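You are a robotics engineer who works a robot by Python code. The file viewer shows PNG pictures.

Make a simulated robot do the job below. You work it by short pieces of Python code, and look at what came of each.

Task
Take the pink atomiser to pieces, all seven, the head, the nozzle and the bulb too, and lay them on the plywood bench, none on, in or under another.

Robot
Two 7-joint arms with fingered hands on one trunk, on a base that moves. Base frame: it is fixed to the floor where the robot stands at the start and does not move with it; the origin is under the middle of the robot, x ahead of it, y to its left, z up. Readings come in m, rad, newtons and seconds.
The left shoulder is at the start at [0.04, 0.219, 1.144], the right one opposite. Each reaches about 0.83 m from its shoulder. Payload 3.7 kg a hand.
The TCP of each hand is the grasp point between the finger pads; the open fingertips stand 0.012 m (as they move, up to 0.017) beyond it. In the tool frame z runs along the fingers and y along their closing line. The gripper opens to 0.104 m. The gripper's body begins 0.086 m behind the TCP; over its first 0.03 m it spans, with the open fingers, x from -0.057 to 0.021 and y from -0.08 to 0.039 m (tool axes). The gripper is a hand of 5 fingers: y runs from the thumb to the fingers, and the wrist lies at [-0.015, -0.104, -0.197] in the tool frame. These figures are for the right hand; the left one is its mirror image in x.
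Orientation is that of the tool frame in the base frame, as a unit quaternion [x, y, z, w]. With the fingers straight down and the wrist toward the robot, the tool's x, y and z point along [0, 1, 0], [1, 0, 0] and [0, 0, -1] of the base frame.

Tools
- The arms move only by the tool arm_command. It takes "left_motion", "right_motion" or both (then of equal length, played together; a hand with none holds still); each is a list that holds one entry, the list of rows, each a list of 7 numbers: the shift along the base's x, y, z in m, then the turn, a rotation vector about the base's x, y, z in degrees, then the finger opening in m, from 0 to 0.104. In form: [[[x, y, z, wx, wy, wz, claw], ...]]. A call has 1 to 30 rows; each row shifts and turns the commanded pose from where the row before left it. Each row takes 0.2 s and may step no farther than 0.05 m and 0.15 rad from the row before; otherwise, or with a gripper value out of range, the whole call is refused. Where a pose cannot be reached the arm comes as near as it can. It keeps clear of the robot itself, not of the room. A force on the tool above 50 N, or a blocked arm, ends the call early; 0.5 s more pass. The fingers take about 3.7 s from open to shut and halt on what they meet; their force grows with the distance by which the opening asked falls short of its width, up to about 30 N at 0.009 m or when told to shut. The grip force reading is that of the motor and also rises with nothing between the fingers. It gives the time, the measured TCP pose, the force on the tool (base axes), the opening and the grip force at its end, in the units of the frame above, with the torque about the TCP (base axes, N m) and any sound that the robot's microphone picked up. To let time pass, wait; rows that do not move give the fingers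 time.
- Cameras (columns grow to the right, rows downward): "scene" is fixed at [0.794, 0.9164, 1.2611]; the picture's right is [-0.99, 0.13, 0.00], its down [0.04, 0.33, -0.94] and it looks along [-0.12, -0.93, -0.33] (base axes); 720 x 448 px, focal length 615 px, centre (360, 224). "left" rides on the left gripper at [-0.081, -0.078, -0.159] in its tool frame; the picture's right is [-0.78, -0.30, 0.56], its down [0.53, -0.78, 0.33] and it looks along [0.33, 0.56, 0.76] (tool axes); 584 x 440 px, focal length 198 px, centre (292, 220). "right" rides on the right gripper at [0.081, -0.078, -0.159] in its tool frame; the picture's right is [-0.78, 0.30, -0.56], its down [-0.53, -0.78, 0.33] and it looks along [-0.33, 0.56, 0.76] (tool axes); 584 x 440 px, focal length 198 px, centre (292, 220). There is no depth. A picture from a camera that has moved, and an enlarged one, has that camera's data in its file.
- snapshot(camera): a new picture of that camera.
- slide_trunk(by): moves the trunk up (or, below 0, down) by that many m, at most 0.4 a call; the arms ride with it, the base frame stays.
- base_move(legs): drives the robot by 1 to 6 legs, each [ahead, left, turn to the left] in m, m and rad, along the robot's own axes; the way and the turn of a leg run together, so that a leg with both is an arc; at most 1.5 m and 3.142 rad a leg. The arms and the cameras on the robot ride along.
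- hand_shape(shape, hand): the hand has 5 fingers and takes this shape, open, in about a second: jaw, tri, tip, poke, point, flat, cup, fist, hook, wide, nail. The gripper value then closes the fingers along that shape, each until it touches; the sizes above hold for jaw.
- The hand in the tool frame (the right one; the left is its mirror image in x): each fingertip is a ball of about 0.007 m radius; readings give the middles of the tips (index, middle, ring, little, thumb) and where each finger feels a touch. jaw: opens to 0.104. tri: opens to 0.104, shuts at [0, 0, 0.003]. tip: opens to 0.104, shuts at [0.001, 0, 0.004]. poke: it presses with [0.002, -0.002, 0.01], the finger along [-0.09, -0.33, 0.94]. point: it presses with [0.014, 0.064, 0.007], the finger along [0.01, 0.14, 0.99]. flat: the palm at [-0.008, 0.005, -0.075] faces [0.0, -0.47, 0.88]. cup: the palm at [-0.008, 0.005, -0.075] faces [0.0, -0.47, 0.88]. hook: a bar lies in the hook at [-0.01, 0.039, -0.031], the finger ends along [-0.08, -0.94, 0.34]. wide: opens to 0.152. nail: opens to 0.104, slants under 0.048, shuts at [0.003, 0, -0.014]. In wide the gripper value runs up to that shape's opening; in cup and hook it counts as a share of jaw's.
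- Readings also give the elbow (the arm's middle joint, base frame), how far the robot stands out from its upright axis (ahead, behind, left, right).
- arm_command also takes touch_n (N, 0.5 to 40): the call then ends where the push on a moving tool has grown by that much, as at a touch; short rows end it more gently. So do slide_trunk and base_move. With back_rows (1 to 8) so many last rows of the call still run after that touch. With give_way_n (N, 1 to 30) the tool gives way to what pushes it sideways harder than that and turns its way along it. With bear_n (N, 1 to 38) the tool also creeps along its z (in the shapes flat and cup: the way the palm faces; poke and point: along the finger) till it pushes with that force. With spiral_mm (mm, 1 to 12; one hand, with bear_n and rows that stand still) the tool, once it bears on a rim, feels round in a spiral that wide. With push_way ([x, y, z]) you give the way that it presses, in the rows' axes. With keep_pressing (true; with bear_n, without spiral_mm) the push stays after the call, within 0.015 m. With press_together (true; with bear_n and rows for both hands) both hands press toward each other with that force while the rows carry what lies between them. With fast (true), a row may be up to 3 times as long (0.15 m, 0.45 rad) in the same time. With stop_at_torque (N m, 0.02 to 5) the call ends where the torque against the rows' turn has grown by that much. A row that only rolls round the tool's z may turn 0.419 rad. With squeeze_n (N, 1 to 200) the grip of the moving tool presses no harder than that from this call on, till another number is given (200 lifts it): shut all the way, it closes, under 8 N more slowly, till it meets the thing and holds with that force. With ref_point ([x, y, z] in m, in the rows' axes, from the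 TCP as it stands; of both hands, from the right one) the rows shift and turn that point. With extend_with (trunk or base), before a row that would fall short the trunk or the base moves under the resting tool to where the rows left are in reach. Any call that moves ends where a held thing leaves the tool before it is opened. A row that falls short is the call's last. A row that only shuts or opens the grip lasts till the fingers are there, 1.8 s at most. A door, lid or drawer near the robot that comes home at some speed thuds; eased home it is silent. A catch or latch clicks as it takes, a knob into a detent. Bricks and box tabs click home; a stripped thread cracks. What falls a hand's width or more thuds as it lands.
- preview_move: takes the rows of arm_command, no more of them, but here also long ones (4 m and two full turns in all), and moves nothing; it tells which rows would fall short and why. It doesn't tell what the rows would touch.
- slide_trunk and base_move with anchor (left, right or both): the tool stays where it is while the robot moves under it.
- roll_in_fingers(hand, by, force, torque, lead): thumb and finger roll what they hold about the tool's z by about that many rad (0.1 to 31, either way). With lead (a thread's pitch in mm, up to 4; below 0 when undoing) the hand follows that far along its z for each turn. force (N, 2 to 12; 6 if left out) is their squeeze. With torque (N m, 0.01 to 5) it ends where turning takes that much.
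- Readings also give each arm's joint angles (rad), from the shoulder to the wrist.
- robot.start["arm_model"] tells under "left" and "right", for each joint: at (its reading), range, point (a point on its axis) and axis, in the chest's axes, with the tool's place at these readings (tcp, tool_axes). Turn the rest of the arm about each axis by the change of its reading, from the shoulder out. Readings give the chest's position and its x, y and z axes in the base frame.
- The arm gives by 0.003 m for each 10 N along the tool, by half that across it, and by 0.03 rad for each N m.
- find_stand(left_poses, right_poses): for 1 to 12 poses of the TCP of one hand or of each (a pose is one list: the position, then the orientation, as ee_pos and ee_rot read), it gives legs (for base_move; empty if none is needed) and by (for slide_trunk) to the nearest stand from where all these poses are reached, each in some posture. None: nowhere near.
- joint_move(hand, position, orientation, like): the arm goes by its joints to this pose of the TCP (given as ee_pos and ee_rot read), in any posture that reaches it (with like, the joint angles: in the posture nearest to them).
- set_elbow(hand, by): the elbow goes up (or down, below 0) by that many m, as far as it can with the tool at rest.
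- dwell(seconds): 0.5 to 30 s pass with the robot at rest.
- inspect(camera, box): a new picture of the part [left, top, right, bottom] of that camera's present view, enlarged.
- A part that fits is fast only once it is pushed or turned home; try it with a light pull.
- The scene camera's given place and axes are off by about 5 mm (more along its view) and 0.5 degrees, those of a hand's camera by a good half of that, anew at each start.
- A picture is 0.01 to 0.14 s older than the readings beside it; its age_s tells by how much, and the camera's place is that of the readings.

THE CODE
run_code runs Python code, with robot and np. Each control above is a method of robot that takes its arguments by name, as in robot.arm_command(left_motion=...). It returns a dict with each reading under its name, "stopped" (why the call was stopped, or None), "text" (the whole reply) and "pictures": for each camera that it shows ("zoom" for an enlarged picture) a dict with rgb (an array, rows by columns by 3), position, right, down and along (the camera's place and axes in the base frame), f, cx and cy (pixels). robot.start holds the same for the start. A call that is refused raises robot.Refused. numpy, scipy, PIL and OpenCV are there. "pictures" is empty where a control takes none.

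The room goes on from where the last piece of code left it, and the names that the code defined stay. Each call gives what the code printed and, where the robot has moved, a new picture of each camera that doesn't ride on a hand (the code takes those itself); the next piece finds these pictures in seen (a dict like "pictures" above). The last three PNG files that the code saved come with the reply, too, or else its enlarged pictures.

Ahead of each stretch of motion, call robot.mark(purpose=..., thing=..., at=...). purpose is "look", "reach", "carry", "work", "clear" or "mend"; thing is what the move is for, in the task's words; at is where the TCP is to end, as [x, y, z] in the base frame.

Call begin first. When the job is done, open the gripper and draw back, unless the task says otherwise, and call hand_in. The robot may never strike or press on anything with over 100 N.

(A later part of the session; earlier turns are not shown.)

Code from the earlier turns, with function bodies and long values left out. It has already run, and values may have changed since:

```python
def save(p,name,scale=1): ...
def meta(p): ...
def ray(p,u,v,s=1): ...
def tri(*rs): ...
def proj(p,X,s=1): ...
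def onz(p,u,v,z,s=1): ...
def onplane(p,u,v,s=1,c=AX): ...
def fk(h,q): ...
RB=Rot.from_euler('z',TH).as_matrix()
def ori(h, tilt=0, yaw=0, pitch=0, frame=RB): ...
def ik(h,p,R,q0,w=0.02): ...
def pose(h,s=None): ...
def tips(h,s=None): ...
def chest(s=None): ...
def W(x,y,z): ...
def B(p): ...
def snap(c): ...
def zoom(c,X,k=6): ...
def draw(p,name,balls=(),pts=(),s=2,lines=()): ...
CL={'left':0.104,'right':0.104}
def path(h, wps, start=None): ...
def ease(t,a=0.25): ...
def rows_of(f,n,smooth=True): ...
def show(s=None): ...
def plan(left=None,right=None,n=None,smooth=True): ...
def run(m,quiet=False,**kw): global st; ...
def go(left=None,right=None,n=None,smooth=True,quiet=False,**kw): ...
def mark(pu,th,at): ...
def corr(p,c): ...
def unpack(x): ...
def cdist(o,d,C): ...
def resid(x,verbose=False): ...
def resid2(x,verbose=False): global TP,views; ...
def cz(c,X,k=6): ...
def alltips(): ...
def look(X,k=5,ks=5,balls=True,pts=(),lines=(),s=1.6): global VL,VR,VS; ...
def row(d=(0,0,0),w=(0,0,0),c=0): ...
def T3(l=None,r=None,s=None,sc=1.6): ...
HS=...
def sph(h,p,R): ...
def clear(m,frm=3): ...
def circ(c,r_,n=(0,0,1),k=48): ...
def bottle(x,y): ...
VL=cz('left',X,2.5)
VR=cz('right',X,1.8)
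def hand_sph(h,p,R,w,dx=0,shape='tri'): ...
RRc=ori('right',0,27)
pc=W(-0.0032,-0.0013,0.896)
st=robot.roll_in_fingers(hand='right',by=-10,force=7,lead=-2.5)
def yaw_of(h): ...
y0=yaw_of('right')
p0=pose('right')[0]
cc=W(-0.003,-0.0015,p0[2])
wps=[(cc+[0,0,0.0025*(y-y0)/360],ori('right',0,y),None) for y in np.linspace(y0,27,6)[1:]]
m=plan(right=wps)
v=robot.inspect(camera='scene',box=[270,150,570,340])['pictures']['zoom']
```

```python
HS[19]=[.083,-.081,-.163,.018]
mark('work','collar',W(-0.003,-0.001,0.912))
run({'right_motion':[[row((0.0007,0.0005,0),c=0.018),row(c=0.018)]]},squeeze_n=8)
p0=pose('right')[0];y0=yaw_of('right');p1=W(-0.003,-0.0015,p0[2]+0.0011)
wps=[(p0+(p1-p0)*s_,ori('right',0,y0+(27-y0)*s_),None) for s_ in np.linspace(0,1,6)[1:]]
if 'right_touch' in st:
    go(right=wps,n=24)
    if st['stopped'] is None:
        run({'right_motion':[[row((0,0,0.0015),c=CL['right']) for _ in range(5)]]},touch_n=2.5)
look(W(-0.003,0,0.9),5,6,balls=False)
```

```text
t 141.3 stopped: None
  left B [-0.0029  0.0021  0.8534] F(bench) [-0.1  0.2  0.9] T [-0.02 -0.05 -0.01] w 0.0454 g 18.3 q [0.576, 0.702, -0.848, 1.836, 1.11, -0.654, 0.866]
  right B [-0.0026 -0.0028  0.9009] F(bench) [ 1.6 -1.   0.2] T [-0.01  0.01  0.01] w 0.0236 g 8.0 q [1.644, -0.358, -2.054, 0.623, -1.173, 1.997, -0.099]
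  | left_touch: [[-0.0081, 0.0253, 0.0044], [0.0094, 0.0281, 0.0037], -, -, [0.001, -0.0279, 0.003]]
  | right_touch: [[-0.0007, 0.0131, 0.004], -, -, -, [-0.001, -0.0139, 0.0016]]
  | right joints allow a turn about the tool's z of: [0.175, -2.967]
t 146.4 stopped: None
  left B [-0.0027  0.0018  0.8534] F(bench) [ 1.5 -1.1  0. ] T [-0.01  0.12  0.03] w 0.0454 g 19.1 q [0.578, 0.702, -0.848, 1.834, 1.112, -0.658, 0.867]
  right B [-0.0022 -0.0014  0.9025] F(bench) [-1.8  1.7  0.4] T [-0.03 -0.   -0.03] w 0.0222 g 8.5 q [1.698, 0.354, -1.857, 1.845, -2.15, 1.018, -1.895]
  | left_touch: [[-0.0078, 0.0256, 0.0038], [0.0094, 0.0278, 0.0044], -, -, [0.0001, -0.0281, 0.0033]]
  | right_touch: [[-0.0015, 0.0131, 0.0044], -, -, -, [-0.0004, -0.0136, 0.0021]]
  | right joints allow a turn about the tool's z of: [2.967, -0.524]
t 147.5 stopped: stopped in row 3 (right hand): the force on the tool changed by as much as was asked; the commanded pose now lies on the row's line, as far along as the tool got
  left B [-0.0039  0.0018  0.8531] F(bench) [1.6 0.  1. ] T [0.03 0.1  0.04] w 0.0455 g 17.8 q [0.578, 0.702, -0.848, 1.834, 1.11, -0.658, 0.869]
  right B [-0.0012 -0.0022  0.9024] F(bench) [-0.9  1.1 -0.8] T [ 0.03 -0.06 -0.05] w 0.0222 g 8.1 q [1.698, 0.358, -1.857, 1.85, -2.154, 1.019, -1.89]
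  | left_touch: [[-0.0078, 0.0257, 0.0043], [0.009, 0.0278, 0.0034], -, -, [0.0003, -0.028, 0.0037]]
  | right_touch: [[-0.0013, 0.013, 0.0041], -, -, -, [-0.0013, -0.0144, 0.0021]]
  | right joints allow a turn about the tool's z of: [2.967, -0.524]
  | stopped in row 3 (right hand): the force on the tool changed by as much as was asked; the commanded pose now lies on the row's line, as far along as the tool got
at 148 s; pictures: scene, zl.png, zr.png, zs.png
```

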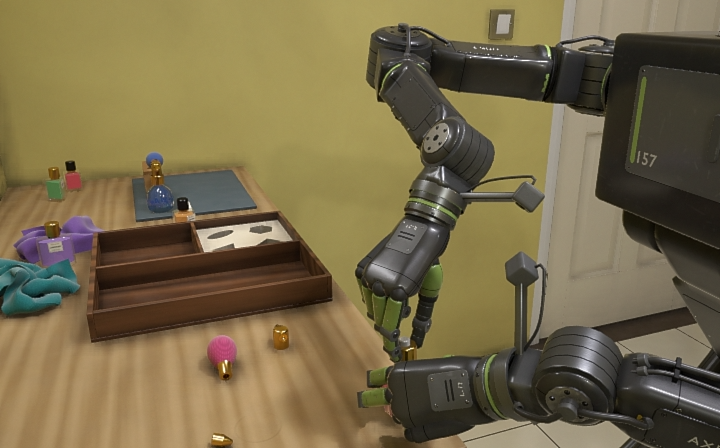

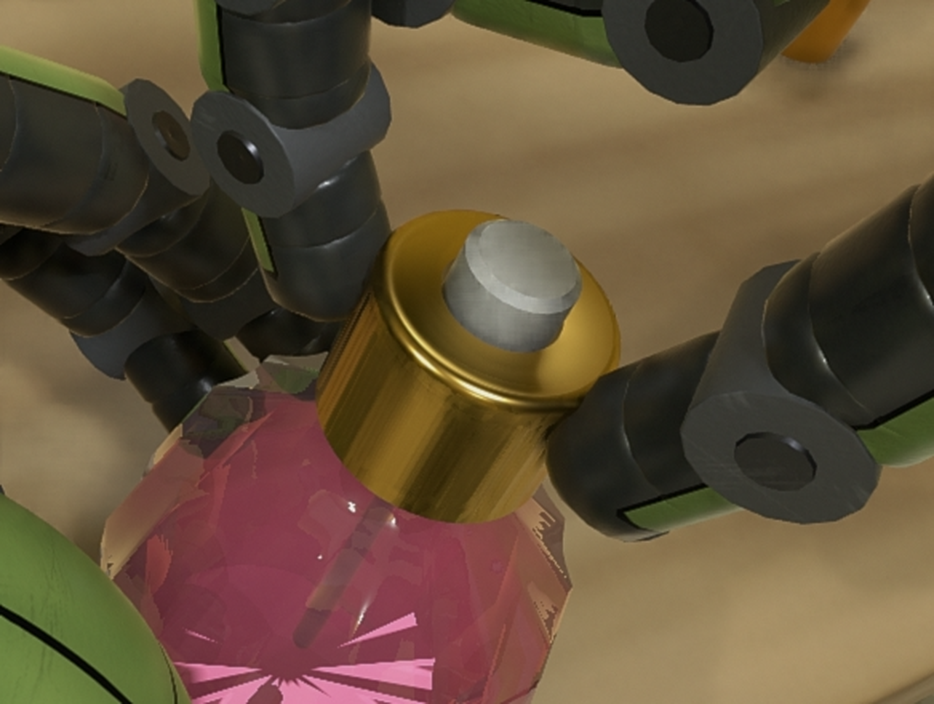

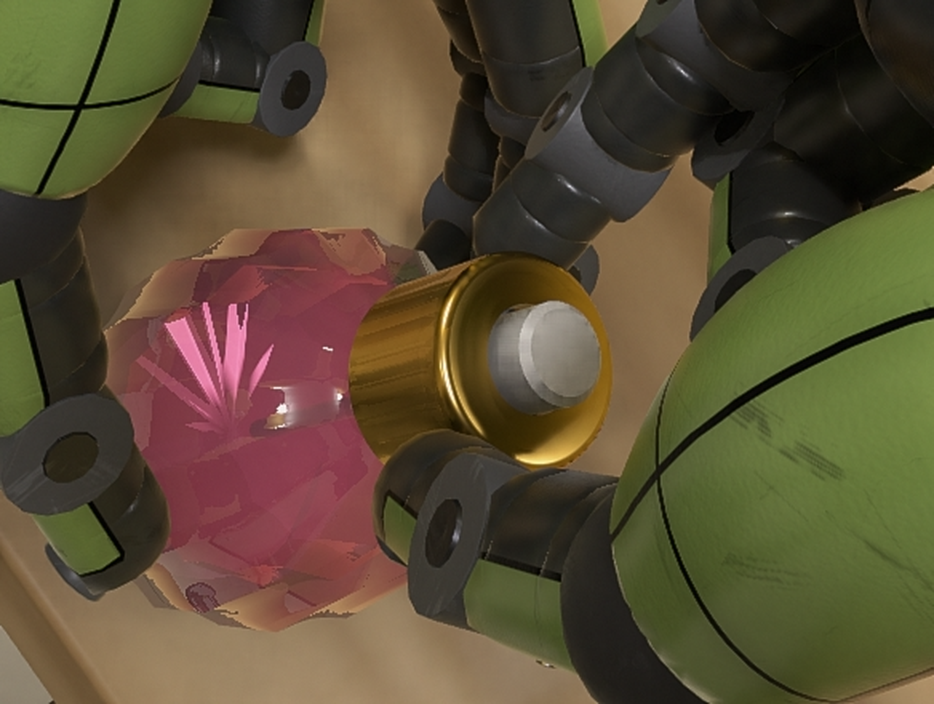

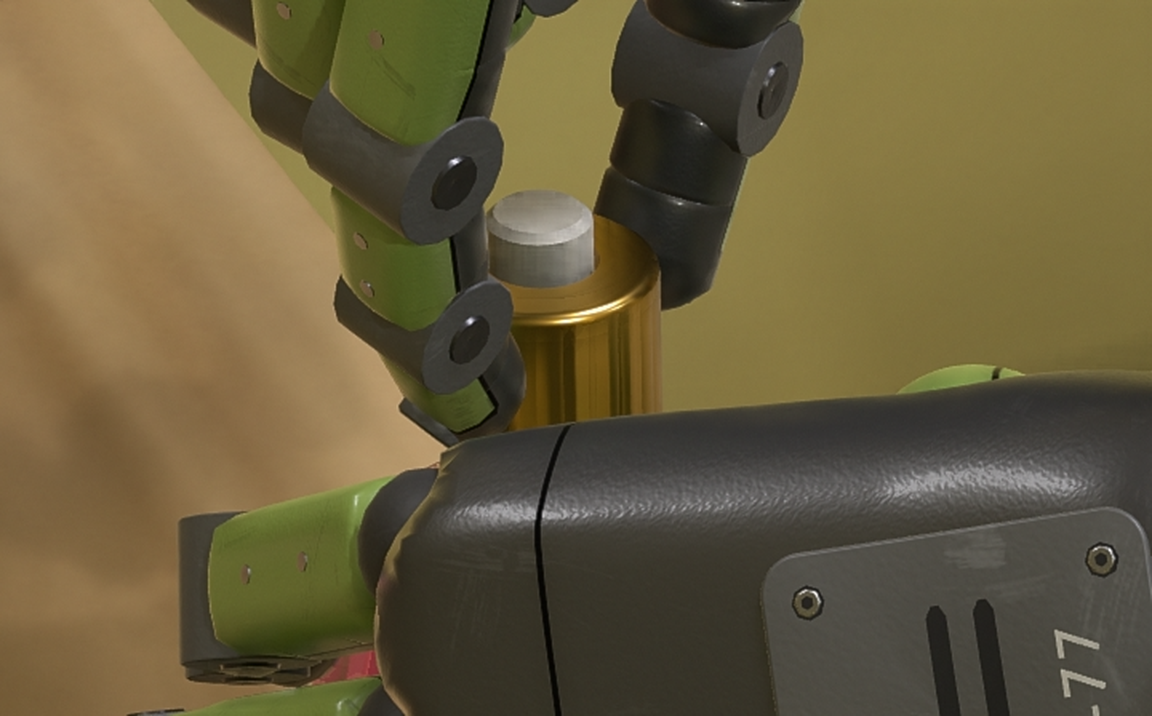

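```python
def stroke(ya=-95,yb=40):
    p0=pose('right')[0];y0=yaw_of('right');z0=p0[2]
    mark('work','collar',W(-0.003,-0.001,z0+0.008))
    run({'right_motion':[[row(c=0.031)]]},quiet=True)
    pa=W(-0.003,-0.0022,z0)
    go(right=[(p0+(pa-p0)*s_,ori('right',0,y0+(ya-y0)*s_),None) for s_ in np.linspace(0,1,6)[1:]],quiet=True)
    if st['stopped']: show();return
    e=B(pa)-B(pose('right')[0])
    run({'right_motion':[[row((e[0]*.7,e[1]*.7,0),c=0.018),row(c=0.018)]]},squeeze_n=8)
    p0=pose('right')[0];y0=yaw_of('right');p1=W(-0.0035,-0.001,p0[2]+0.0012)
    go(right=[(p0+(p1-p0)*s_,ori('right',0,y0+(yb-y0)*s_),None) for s_ in np.linspace(0,1,6)[1:]])
    if st['stopped']: return
    run({'right_motion':[[row((0,0,0.0015),c=CL['right']) for _ in range(5)]]},touch_n=2.5)
stroke()
look(W(-0.003,0,0.9),5,6,balls=False)
```

```text
t 155.3 stopped: None
  left B [-0.004   0.0022  0.8528] F(bench) [ 0.2  0.3 -0.5] T [-0.01  0.04  0.02] w 0.0457 g 19.1 q [0.574, 0.698, -0.85, 1.829, 1.108, -0.651, 0.862]
  right B [-0.0032 -0.0017  0.9022] F(bench) [0.5 0.9 0.5] T [-0.01  0.02  0.  ] w 0.0212 g 7.8 q [1.585, -0.225, -1.784, 0.988, -1.639, 2.018, -0.323]
  | left_touch: [[-0.0082, 0.0257, 0.0054], [0.0073, 0.0287, 0.0036], -, -, [0.002, -0.0277, 0.004]]
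  | right_touch: [[0.0009, 0.0141, 0.0041], -, -, -, [0.0003, -0.0128, 0.0029]]
  | right joints allow a turn about the tool's z of: [3.491, -2.618]
t 160.0 stopped: None
  left B [-0.004   0.0018  0.8529] F(bench) [ 1.4  0.1 -0.3] T [-0.02  0.01  0.02] w 0.0458 g 19.4 q [0.574, 0.702, -0.85, 1.833, 1.112, -0.653, 0.862]
  right B [-0.0025 -0.0028  0.9027] F(bench) [-0.  -0.5 -0.1] T [-0.02 -0.01 -0.01] w 0.021 g 8.2 q [1.712, 0.401, -1.887, 1.827, -2.051, 0.841, -2.171]
  | left_touch: [[-0.0074, 0.0261, 0.0041], [0.0088, 0.0277, 0.0044], -, -, [0.0003, -0.0277, 0.0046]]
  | right_touch: [[0.0011, 0.0128, 0.0038], -, -, -, [-0.0009, -0.0131, 0.0027]]
  | right joints allow a turn about the tool's z of: [5.76, -0.349]
t 161.3 stopped: None
  left B [-0.004   0.0018  0.8529] F(bench) [ 0.6  0.9 -0.6] T [ 0.02 -0.01  0.04] w 0.0454 g 18.4 q [0.574, 0.702, -0.85, 1.833, 1.11, -0.651, 0.862]
  right B [-0.002  -0.0035  0.9114] F(bench) [0.1 0.4 0.2] T [0.   0.01 0.03] w 0.021 g 7.6 q [1.728, 0.405, -1.878, 1.829, -2.026, 0.85, -2.183]
  | left_touch: [[-0.0081, 0.0254, 0.0054], [0.0089, 0.0277, 0.0039], -, -, [-0.0001, -0.0281, 0.0035]]
  | right_touch: [[0.0016, 0.0128, 0.0044], -, -, -, [-0.0001, -0.0127, 0.0037]]
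  | right joints allow a turn about the tool's z of: [5.76, -0.349]
at 161 s; pictures: scene, zl.png, zr.png, zs.png
```

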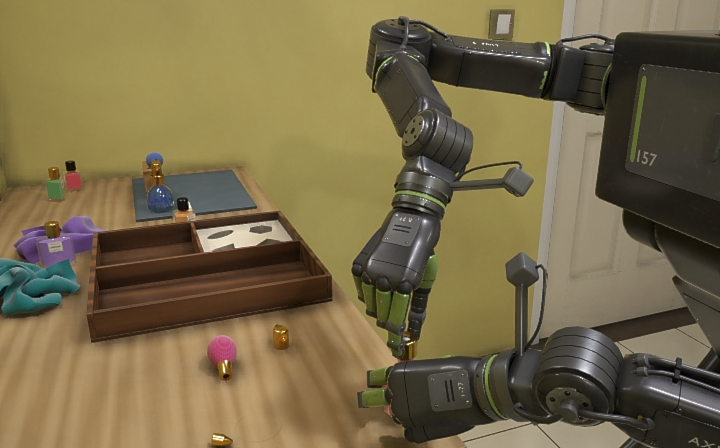

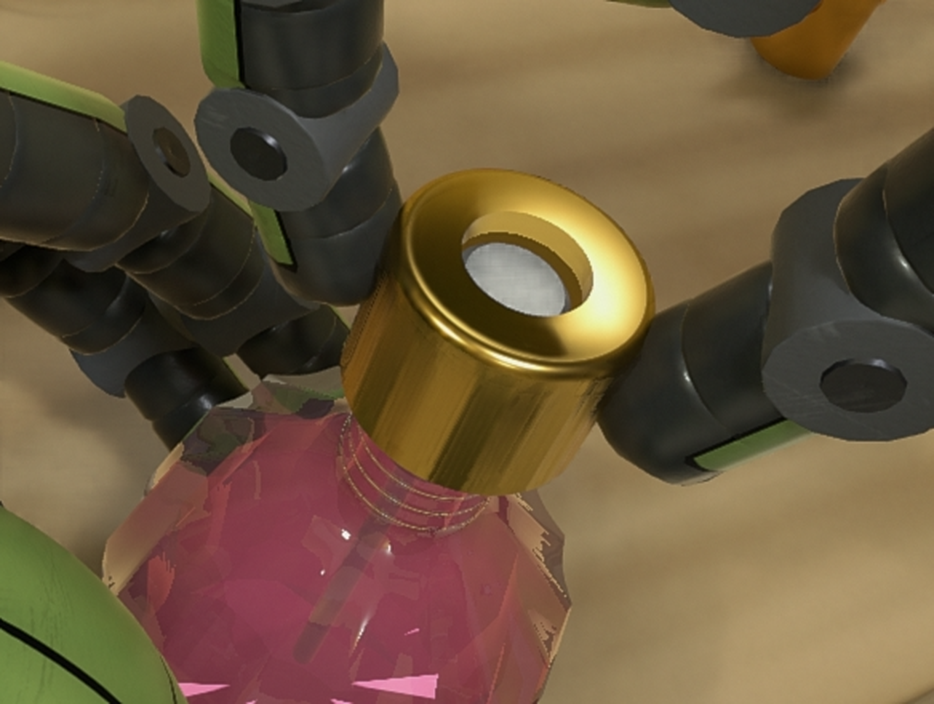

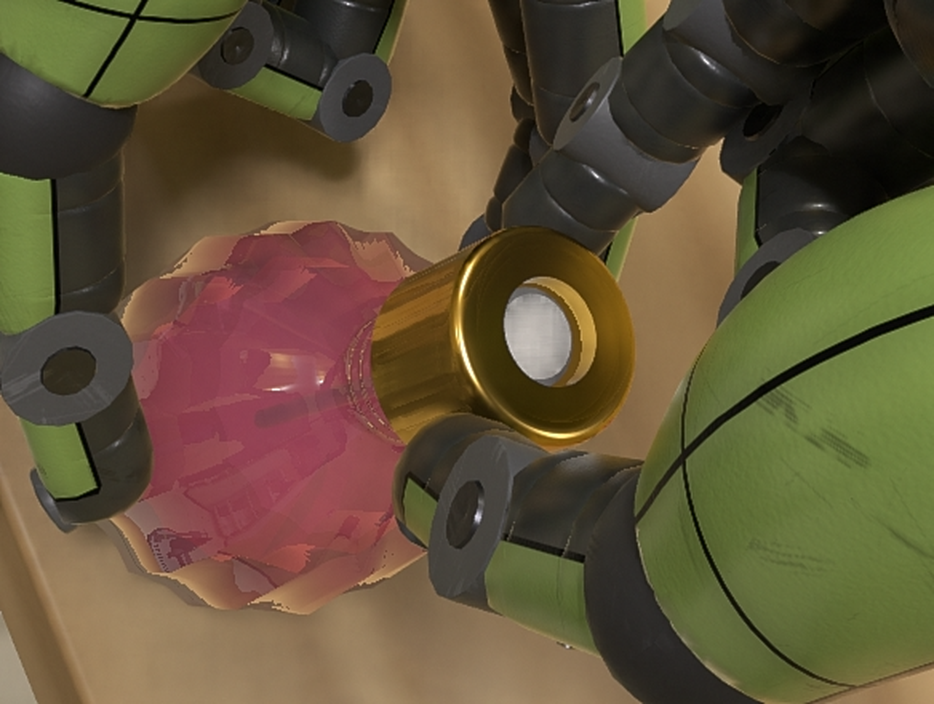

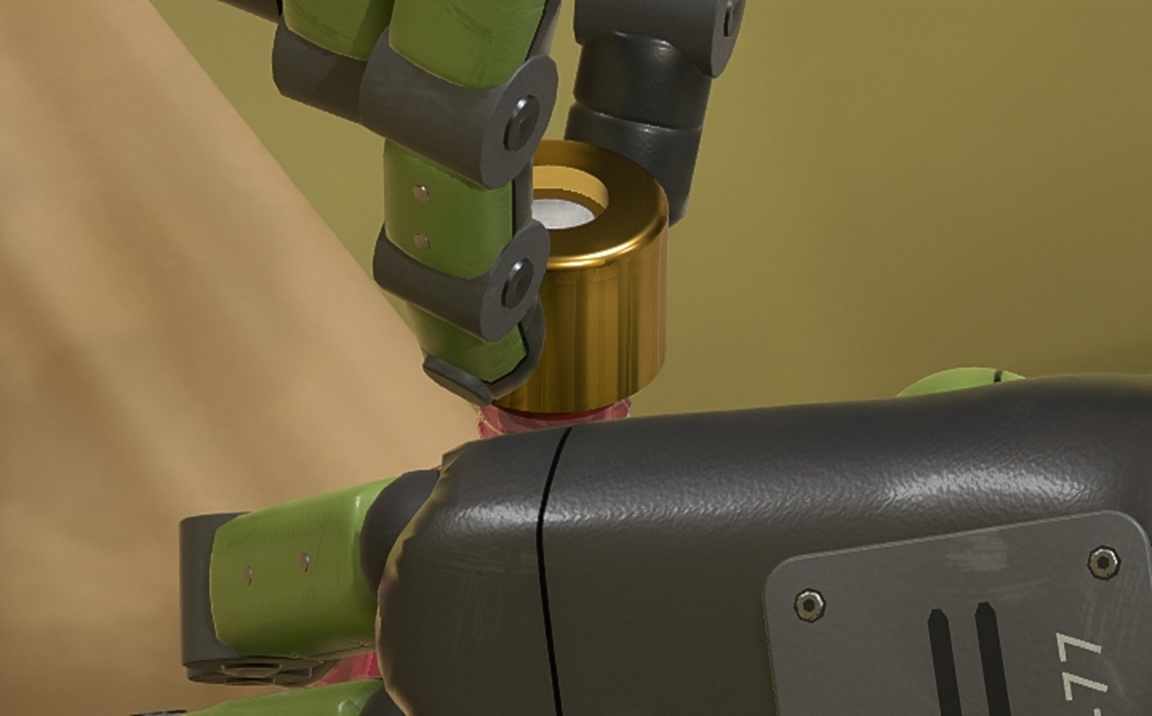

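```python
Rp=ori('right',0,10);p_=W(0.165,-0.08,0.846);p0=pose('right')[0]
mark('carry','collar',p_-[0,0,0.008])
go(right=[(p0+[0,0,0.024],None,None)],n=4)
look(W(-0.003,0,0.9),6,6,balls=False)
if st['stopped'] is None:
    m=plan(right=[(W(0.03,-0.025,0.94),ori('right',0,35),None),(W(0.15,-0.078,0.885),Rp,None),(p_,Rp,None)],n=11)
    pv=robot.preview_move(**m)['text'];print(pv)
```

```text
t 162.6 stopped: None
  left B [-0.0041  0.0019  0.853 ] F(bench) [ 0.4  0.1 -0.4] T [-0.01 -0.02  0.02] w 0.0455 g 18.0 q [0.574, 0.702, -0.85, 1.833, 1.112, -0.651, 0.862]
  right B [-0.0044 -0.0043  0.9354] F(bench) [-0.7 -0.2 -0.1] T [ 0.03 -0.01 -0.03] w 0.021 g 8.1 q [1.773, 0.412, -1.852, 1.838, -1.96, 0.874, -2.215]
  | left_touch: [[-0.0083, 0.0255, 0.0042], [0.0089, 0.0281, 0.0038], -, -, [0.0017, -0.0285, 0.0044]]
  | right_touch: [[0.0012, 0.0128, 0.0037], -, -, -, [0.0005, -0.0133, 0.003]]
  | right joints allow a turn about the tool's z of: [5.76, -0.349]
every row is in reach
right fingertips at the last pose, as now bent (base frame): [[0.863, 0.307, 0.842], [0.847, 0.292, 0.905], [0.852, 0.275, 0.912], [0.856, 0.264, 0.917], [0.828, 0.294, 0.843]]
at 163 s; pictures: scene, zl.png, zr.png, zs.png
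```

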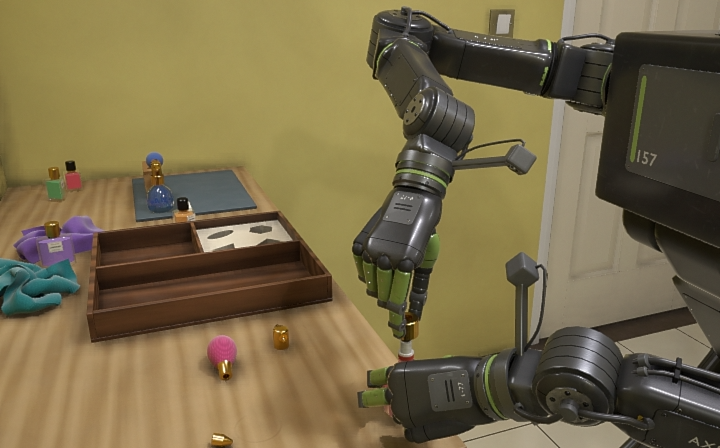

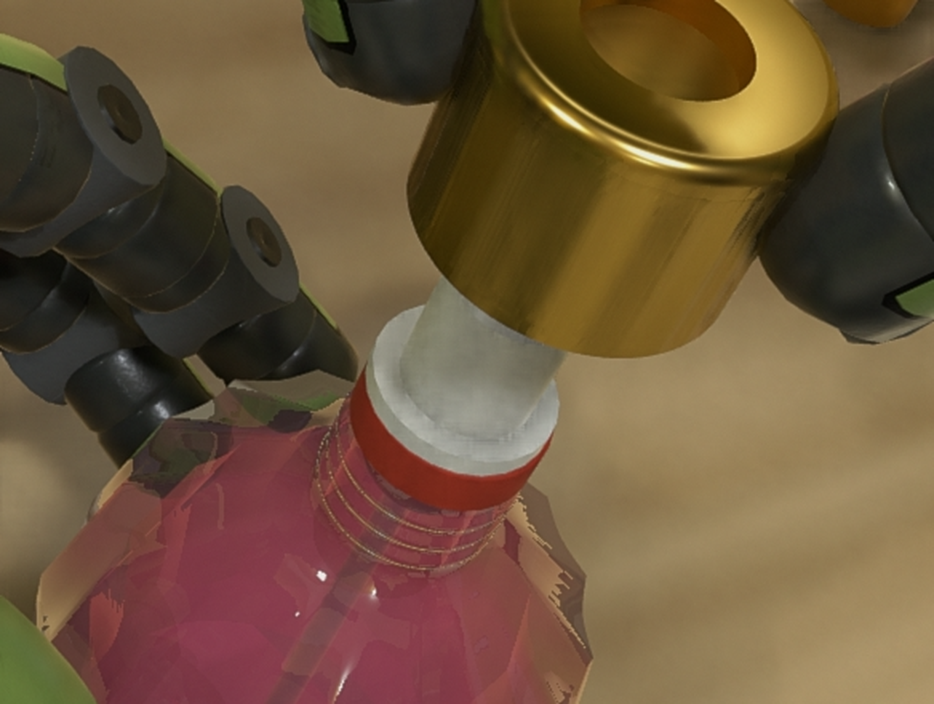

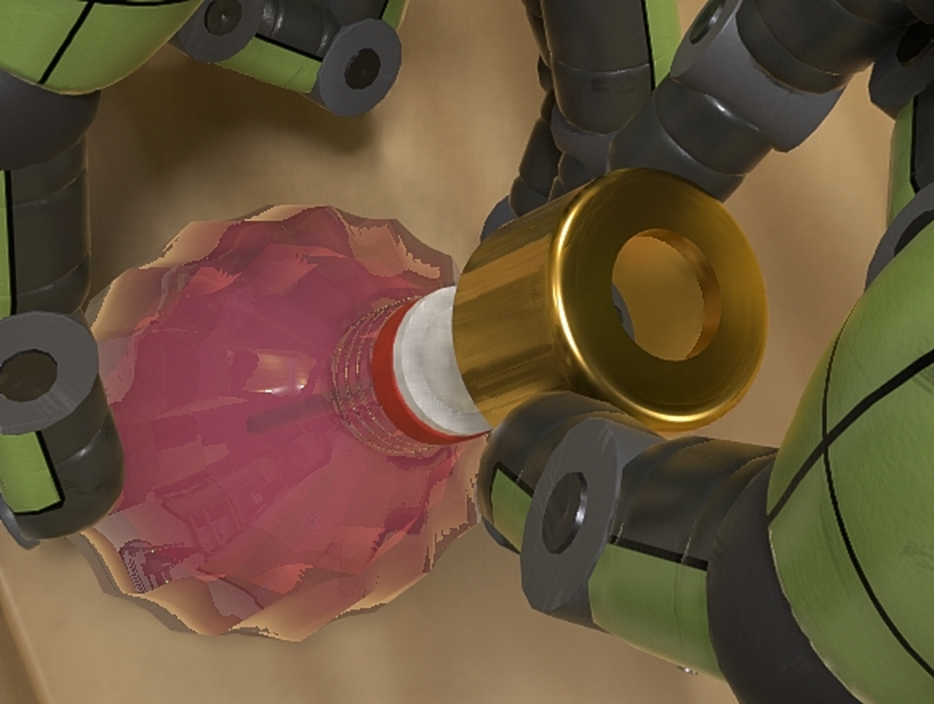

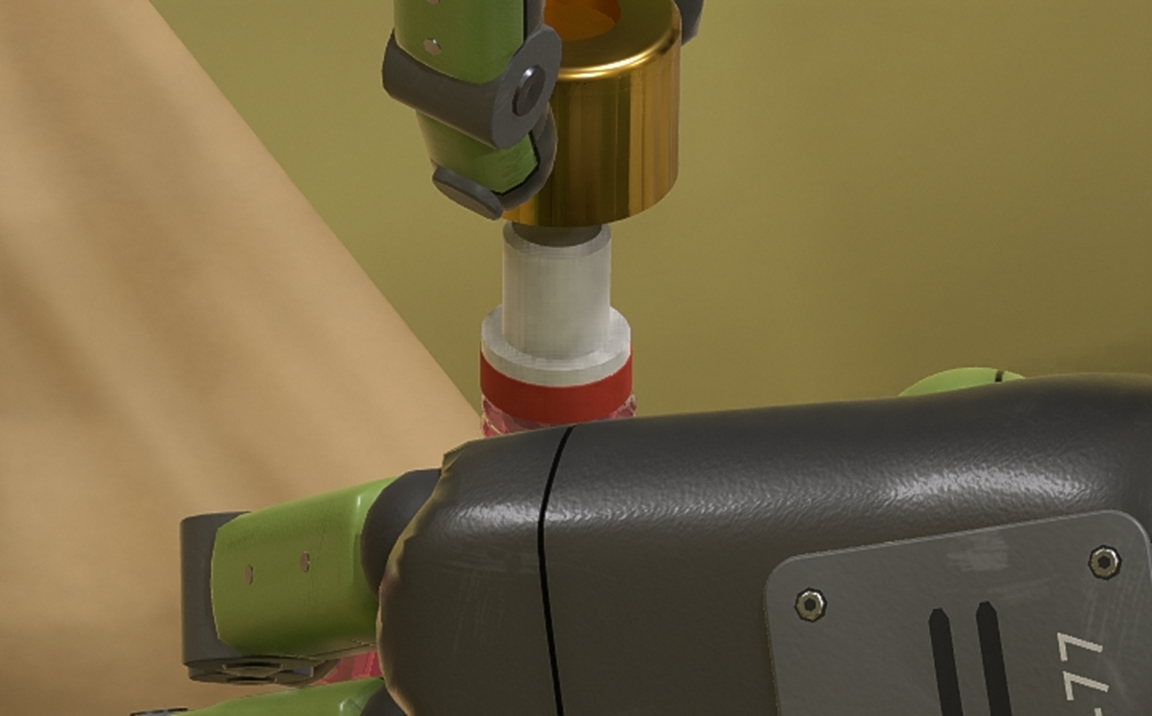

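```python
run(m)
if st['stopped'] is None:
    run({'right_motion':[[row((0,0,-0.002),c=CL['right']) for _ in range(8)]]},touch_n=1.5)
look(pose('right')[0],5,6,balls=False)
```

```text
t 165.2 stopped: None
  left B [-0.004   0.0017  0.8529] F(bench) [-0.3  1.  -0.4] T [-0.04  0.01 -0.02] w 0.0455 g 17.7 q [0.574, 0.702, -0.85, 1.834, 1.11, -0.651, 0.864]
  right B [ 0.1653 -0.0767  0.8457] F(bench) [ 0.1 -0.2 -0.4] T [-0.03  0.02  0.  ] w 0.021 g 7.7 q [1.548, 0.26, -1.899, 1.15, -2.009, 0.81, -2.152]
  | left_touch: [[-0.0081, 0.0256, 0.005], [0.0085, 0.0278, 0.0036], -, -, [0.0, -0.028, 0.0039]]
  | right_touch: [[0.0018, 0.013, 0.0033], -, -, -, [0.0, -0.0133, 0.0025]]
  | right joints allow a turn about the tool's z of: [1.222, -0.349]
t 167.0 stopped: stopped in row 7 (right hand): the force on the tool changed by as much as was asked; the commanded pose now lies on the row's line, as far along as the tool got
  left B [-0.0041  0.0018  0.8528] F(bench) [-0.9  0.7 -0.5] T [-0.04  0.04  0.01] w 0.0458 g 18.2 q [0.574, 0.702, -0.85, 1.833, 1.11, -0.653, 0.862]
  right B [ 0.1655 -0.0784  0.8353] F(bench) [ 0.9 -0.6  0.8] T [-0.04 -0.06  0.02] w 0.021 g 8.3 q [1.531, 0.257, -1.904, 1.14, -2.025, 0.796, -2.143]
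  | left_touch: [[-0.008, 0.0266, 0.0044], [0.0088, 0.028, 0.0046], -, -, [0.0001, -0.0276, 0.004]]
  | right_touch: [[0.0013, 0.0131, 0.0036], -, -, -, [0.0, -0.0125, 0.0031]]
  | right joints allow a turn about the tool's z of: [1.222, -0.349]
  | stopped in row 7 (right hand): the force on the tool changed by as much as was asked; the commanded pose now lies on the row's line, as far along as the tool got
at 167 s; pictures: scene, zl.png, zr.png, zs.png
```

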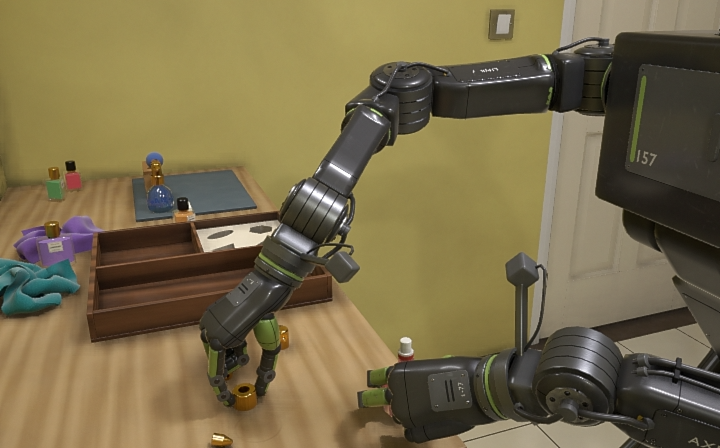

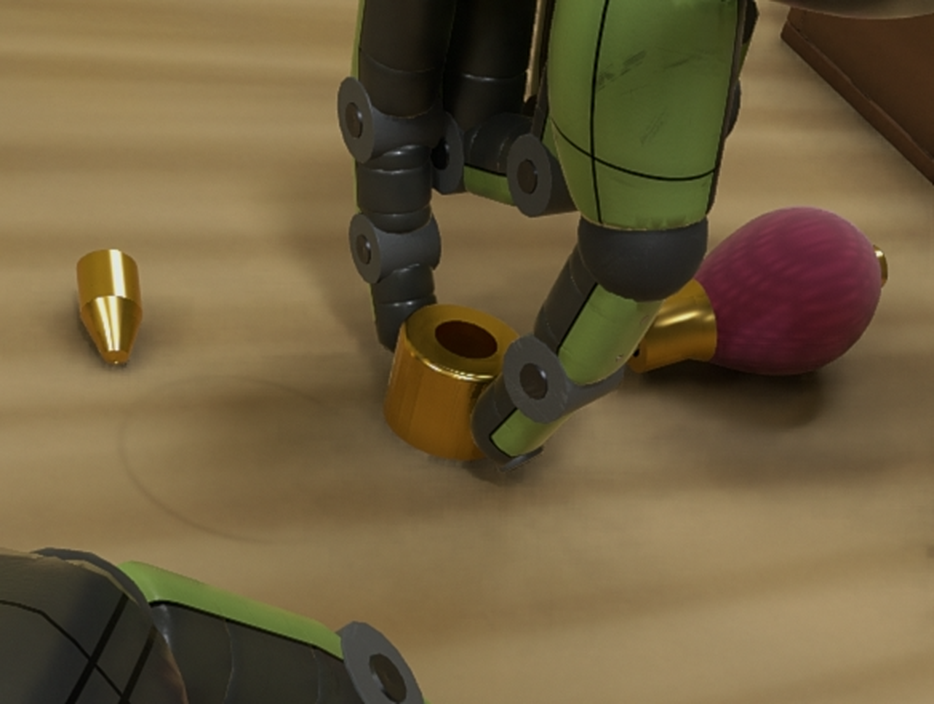

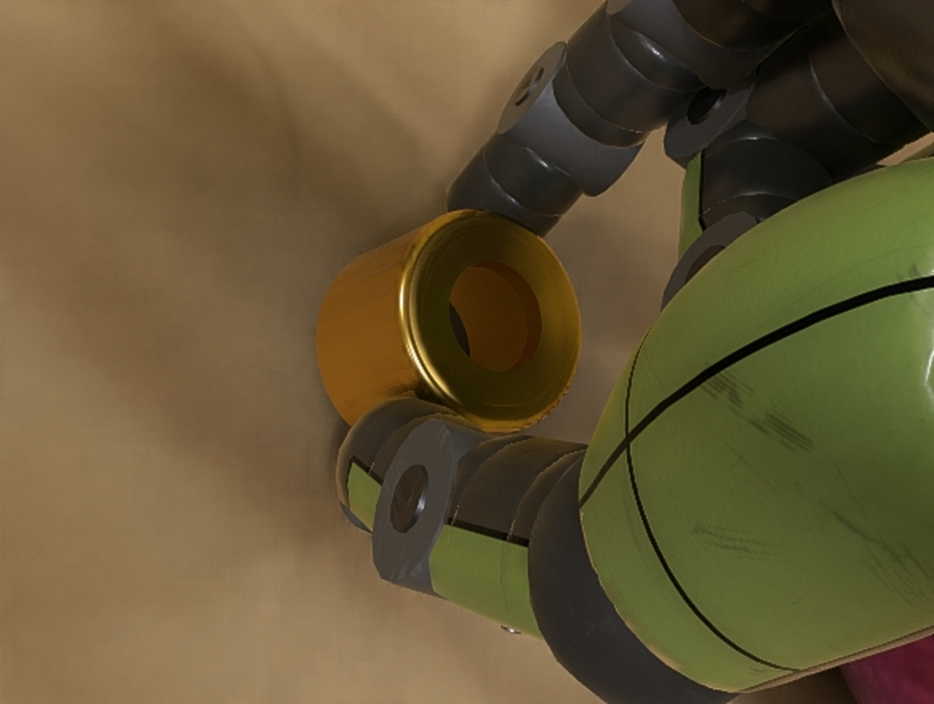

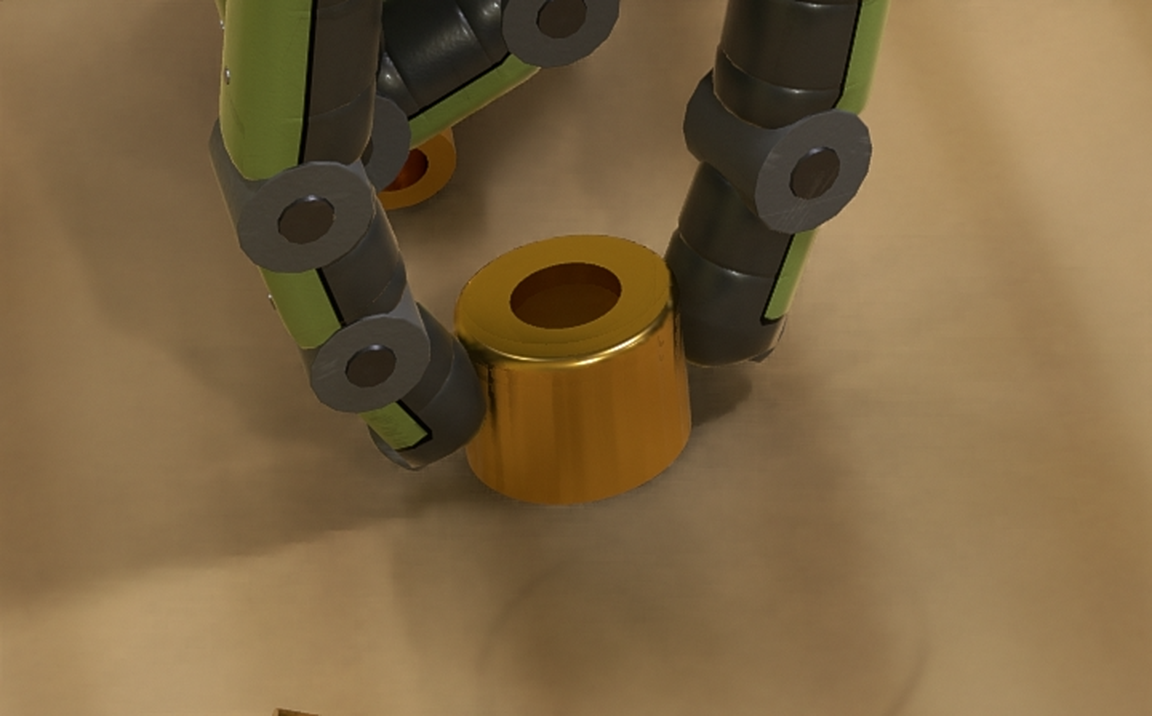

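```python
mark('clear','collar',pose('right')[0]+[0,0,0.04])
run({'right_motion':[[row((0,0,0.001),c=0.03),row(c=0.04)]]},quiet=True)
RRs=ori('right',78,0)
gS=W(-0.003,-0.002,0.9065)-RRs@np.array([0.0003,0,0.0035])
m=plan(right=[(W(0.16,-0.08,0.878),ori('right',6,9),0.04),(W(0.04,-0.07,0.915),ori('right',62,2),0.034),(gS-0.028*RRs[:,2],RRs,0.028)],n=15)
pv=robot.preview_move(**m)['text'];print(pv,min(clear(m,0)))
if pv.startswith('every row'):
    mark('reach','stem with dip tube',gS)
    run(m)
    look(W(-0.003,0,0.89),4,6,balls=True)
```

```text
every row is in reach
right fingertips at the last pose, as now bent (base frame): [[0.695, 0.316, 0.912], [0.677, 0.258, 0.914], [0.676, 0.246, 0.9], [0.677, 0.237, 0.89], [0.641, 0.303, 0.913]] (0.033, 3, 1)
t 171.8 stopped: None
  left B [-0.0037  0.0001  0.8532] F(bench) [-0.6  1.1 -1.1] T [-0.03  0.02  0.01] w 0.0457 g 18.4 q [0.576, 0.7, -0.85, 1.829, 1.114, -0.651, 0.86]
  right B [-0.0047 -0.0319  0.9141] F(bench) [ 0.8 -0.6  0.8] T [ 0.    0.02 -0.01] w 0.0276 g 0.1 q [0.625, 0.773, -1.065, 1.892, -2.478, 0.152, -1.457]
  | left_touch: [[-0.0078, 0.0258, 0.0046], [0.0088, 0.028, 0.0032], -, -, [0.0007, -0.0279, 0.0037]]
  | right joints allow a turn about the tool's z of: [6.283, -2.443]
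at 172 s; pictures: scene, zl.png, zr.png, zs.png
```

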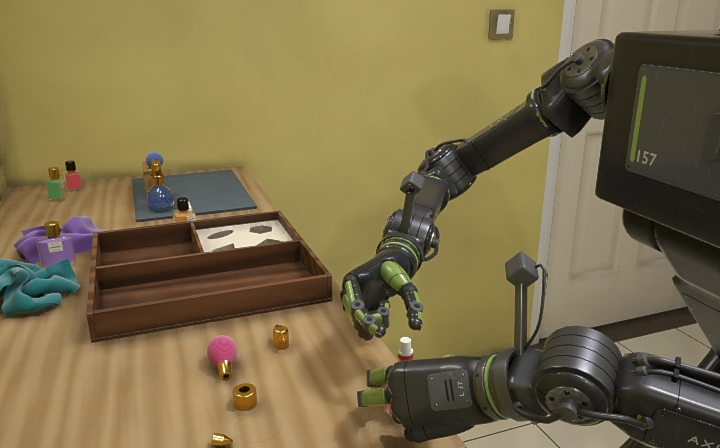

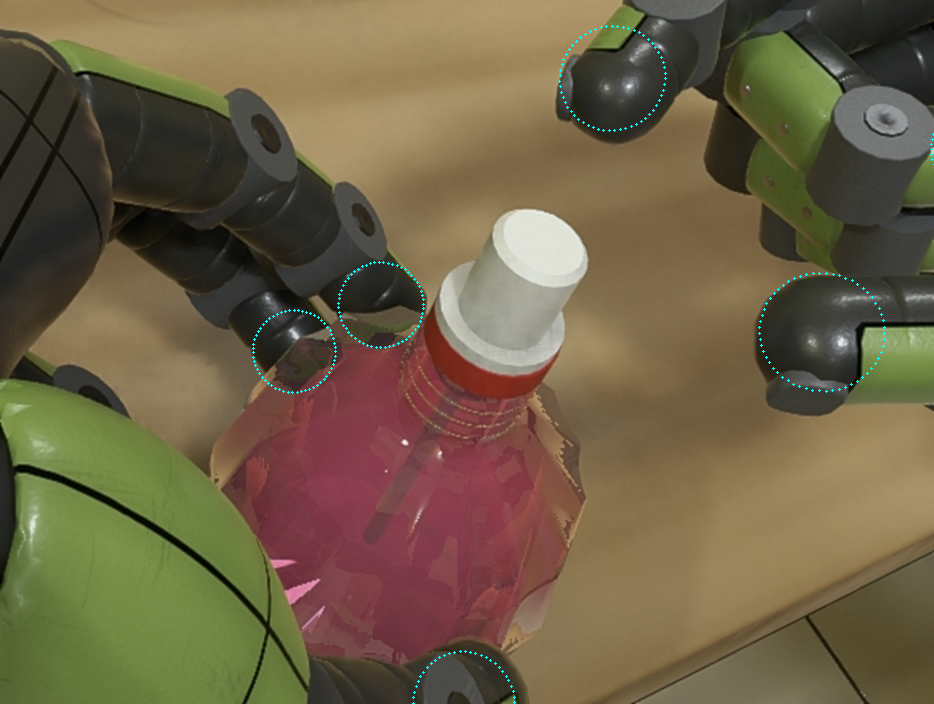

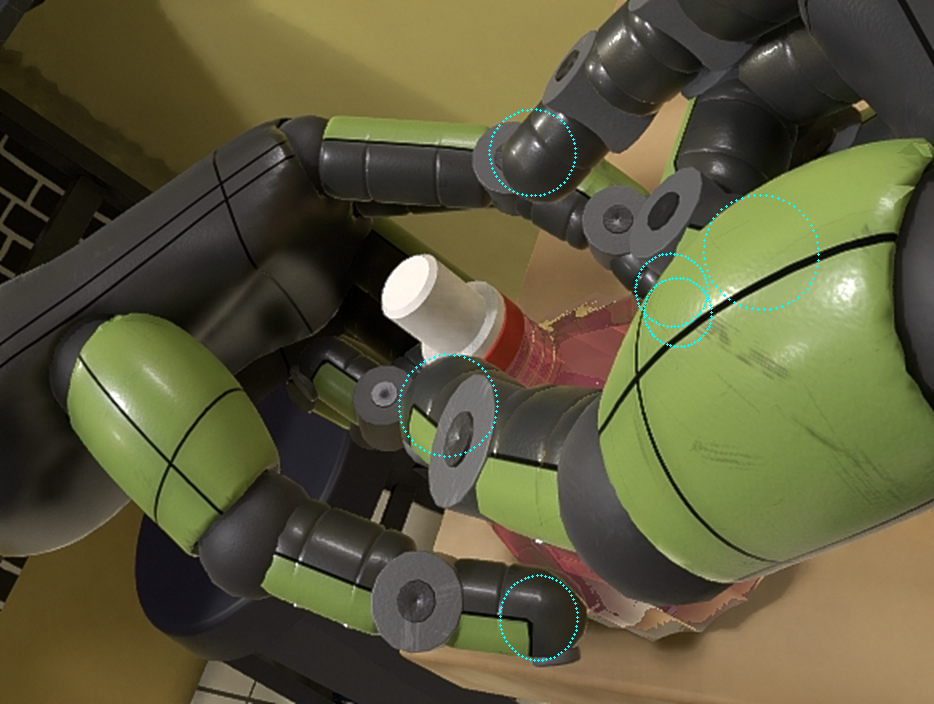

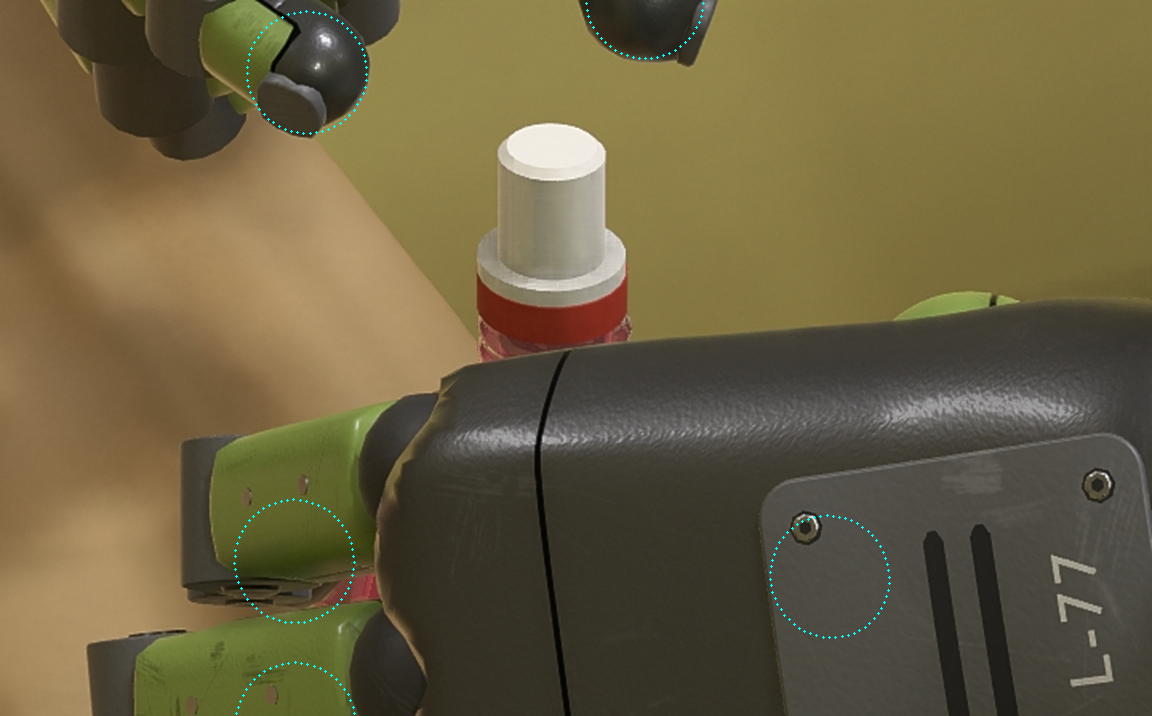

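```python
print('top LS',T3((543,243),None,(551,146)),'RS',T3(None,(406,285),(551,146)),'all',T3((543,243),(406,285),(551,146)))
print('flange top LS',T3((503,311),None,(552,252)),T3((503,311),(458,322),(552,252)))
print('index LS',T3((615,88),None,(308,76)),B(tips('right')[0]));print('thumb LS',T3((822,338),None,(648,-3)),B(tips('right')[4]))
print('tube end (left cam)',B(onz(VL,372,538,0.8375,1.6)),'top (left cam)',B(onz(VL,543,243,0.9129,1.6)))
print(st['right_fingertips'])
```

```text
top LS (array([-0.0035, -0.0041,  0.9115]), [0.0008, 0.0008]) RS (array([-0.0037, -0.0053,  0.9116]), [0.0001, 0.0001]) all (array([-0.0035, -0.0044,  0.9112]), [0.0008, 0.0002, 0.0008])
flange top LS (array([-0.0037, -0.0037,  0.898 ]), [0.0006, 0.0006]) (array([-0.0035, -0.0039,  0.8978]), [0.0008, 0.0004, 0.0006])
index LS (array([ 0.0167, -0.029 ,  0.9123]), [0.0001, 0.0001]) [ 0.0172 -0.0281  0.9135]
thumb LS (array([-0.0276, -0.0291,  0.9136]), [0.0003, 0.0003]) [-0.027  -0.0293  0.9136]
tube end (left cam) [-0.0048 -0.0022  0.8375] top (left cam) [-0.005  -0.0019  0.9129]
[[0.0002, 0.0219, 0.0039], [-0.0092, -0.0038, -0.0469], [-0.0253, -0.0075, -0.0553], [-0.037, -0.0085, -0.0621], [0.0001, -0.0223, 0.0025]]
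at 172 s; pictures: none, as the robot has not moved
```

```python
gS=W(-0.003,-0.004,0.9064)-RRs@np.array([0.0002,0,0.0033])
mark('reach','stem with dip tube',gS)
go(right=[(gS,RRs,0.021)],n=5)
e=B(gS)-B(pose('right')[0]);print(e)
run({'right_motion':[[row(e*0.7,c=0.017),row(c=0.003),row(c=0.003)]]},squeeze_n=5)
print(st['right_fingertips'])
look(W(-0.003,-0.004,0.90),6,6,balls=False)
```

```text
t 173.2 stopped: None
  left B [-0.0035  0.0002  0.8532] F(bench) [-0.3  0.8  0.1] T [ 0.03  0.04 -0.02] w 0.0452 g 18.5 q [0.576, 0.7, -0.85, 1.829, 1.112, -0.651, 0.86]
  right B [-0.0027 -0.0093  0.905 ] F(bench) [ 0.1 -0.1  0.1] T [0.03 0.02 0.03] w 0.0204 g 0.1 q [0.616, 0.691, -1.059, 1.85, -2.505, 0.178, -1.475]
  | left_touch: [[-0.0087, 0.026, 0.0044], [0.0089, 0.0281, 0.0045], -, -, [0.0002, -0.0282, 0.004]]
  | right joints allow a turn about the tool's z of: [6.283, -2.443]
[-0.0003  0.0021  0.0019]
t 174.9 stopped: None
  left B [-0.0035  0.0003  0.8531] F(bench) [ 0.5 -0.9 -1.7] T [-0.01  0.02  0.  ] w 0.0455 g 18.3 q [0.576, 0.7, -0.85, 1.829, 1.114, -0.651, 0.86]
  right B [-0.0024 -0.0061  0.9069] F(bench) [-0.1  0.3  0.3] T [-0.01  0.02  0.  ] w 0.0093 g 4.2 q [0.613, 0.686, -1.054, 1.854, -2.508, 0.187, -1.473]
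  | left_mean force: [0.44, 0.24, -0.79]
  | left_touch: [[-0.0079, 0.0256, 0.0045], [0.0091, 0.028, 0.0039], -, -, [-0.0004, -0.0283, 0.0036]]
  | right_mean force: [-0.44, -0.15, -0.06]
  | right_touch: [[0.001, 0.0068, 0.0037], -, -, -, [0.0001, -0.0051, 0.002]]
  | right joints allow a turn about the tool's z of: [6.283, -2.443]
[[0.0016, 0.0123, 0.0046], [-0.0081, -0.0038, -0.053], [-0.0248, -0.008, -0.0608], [-0.0362, -0.0081, -0.0679], [0.0003, -0.0116, 0.003]]
at 175 s; pictures: scene, zl.png, zr.png, zs.png
```

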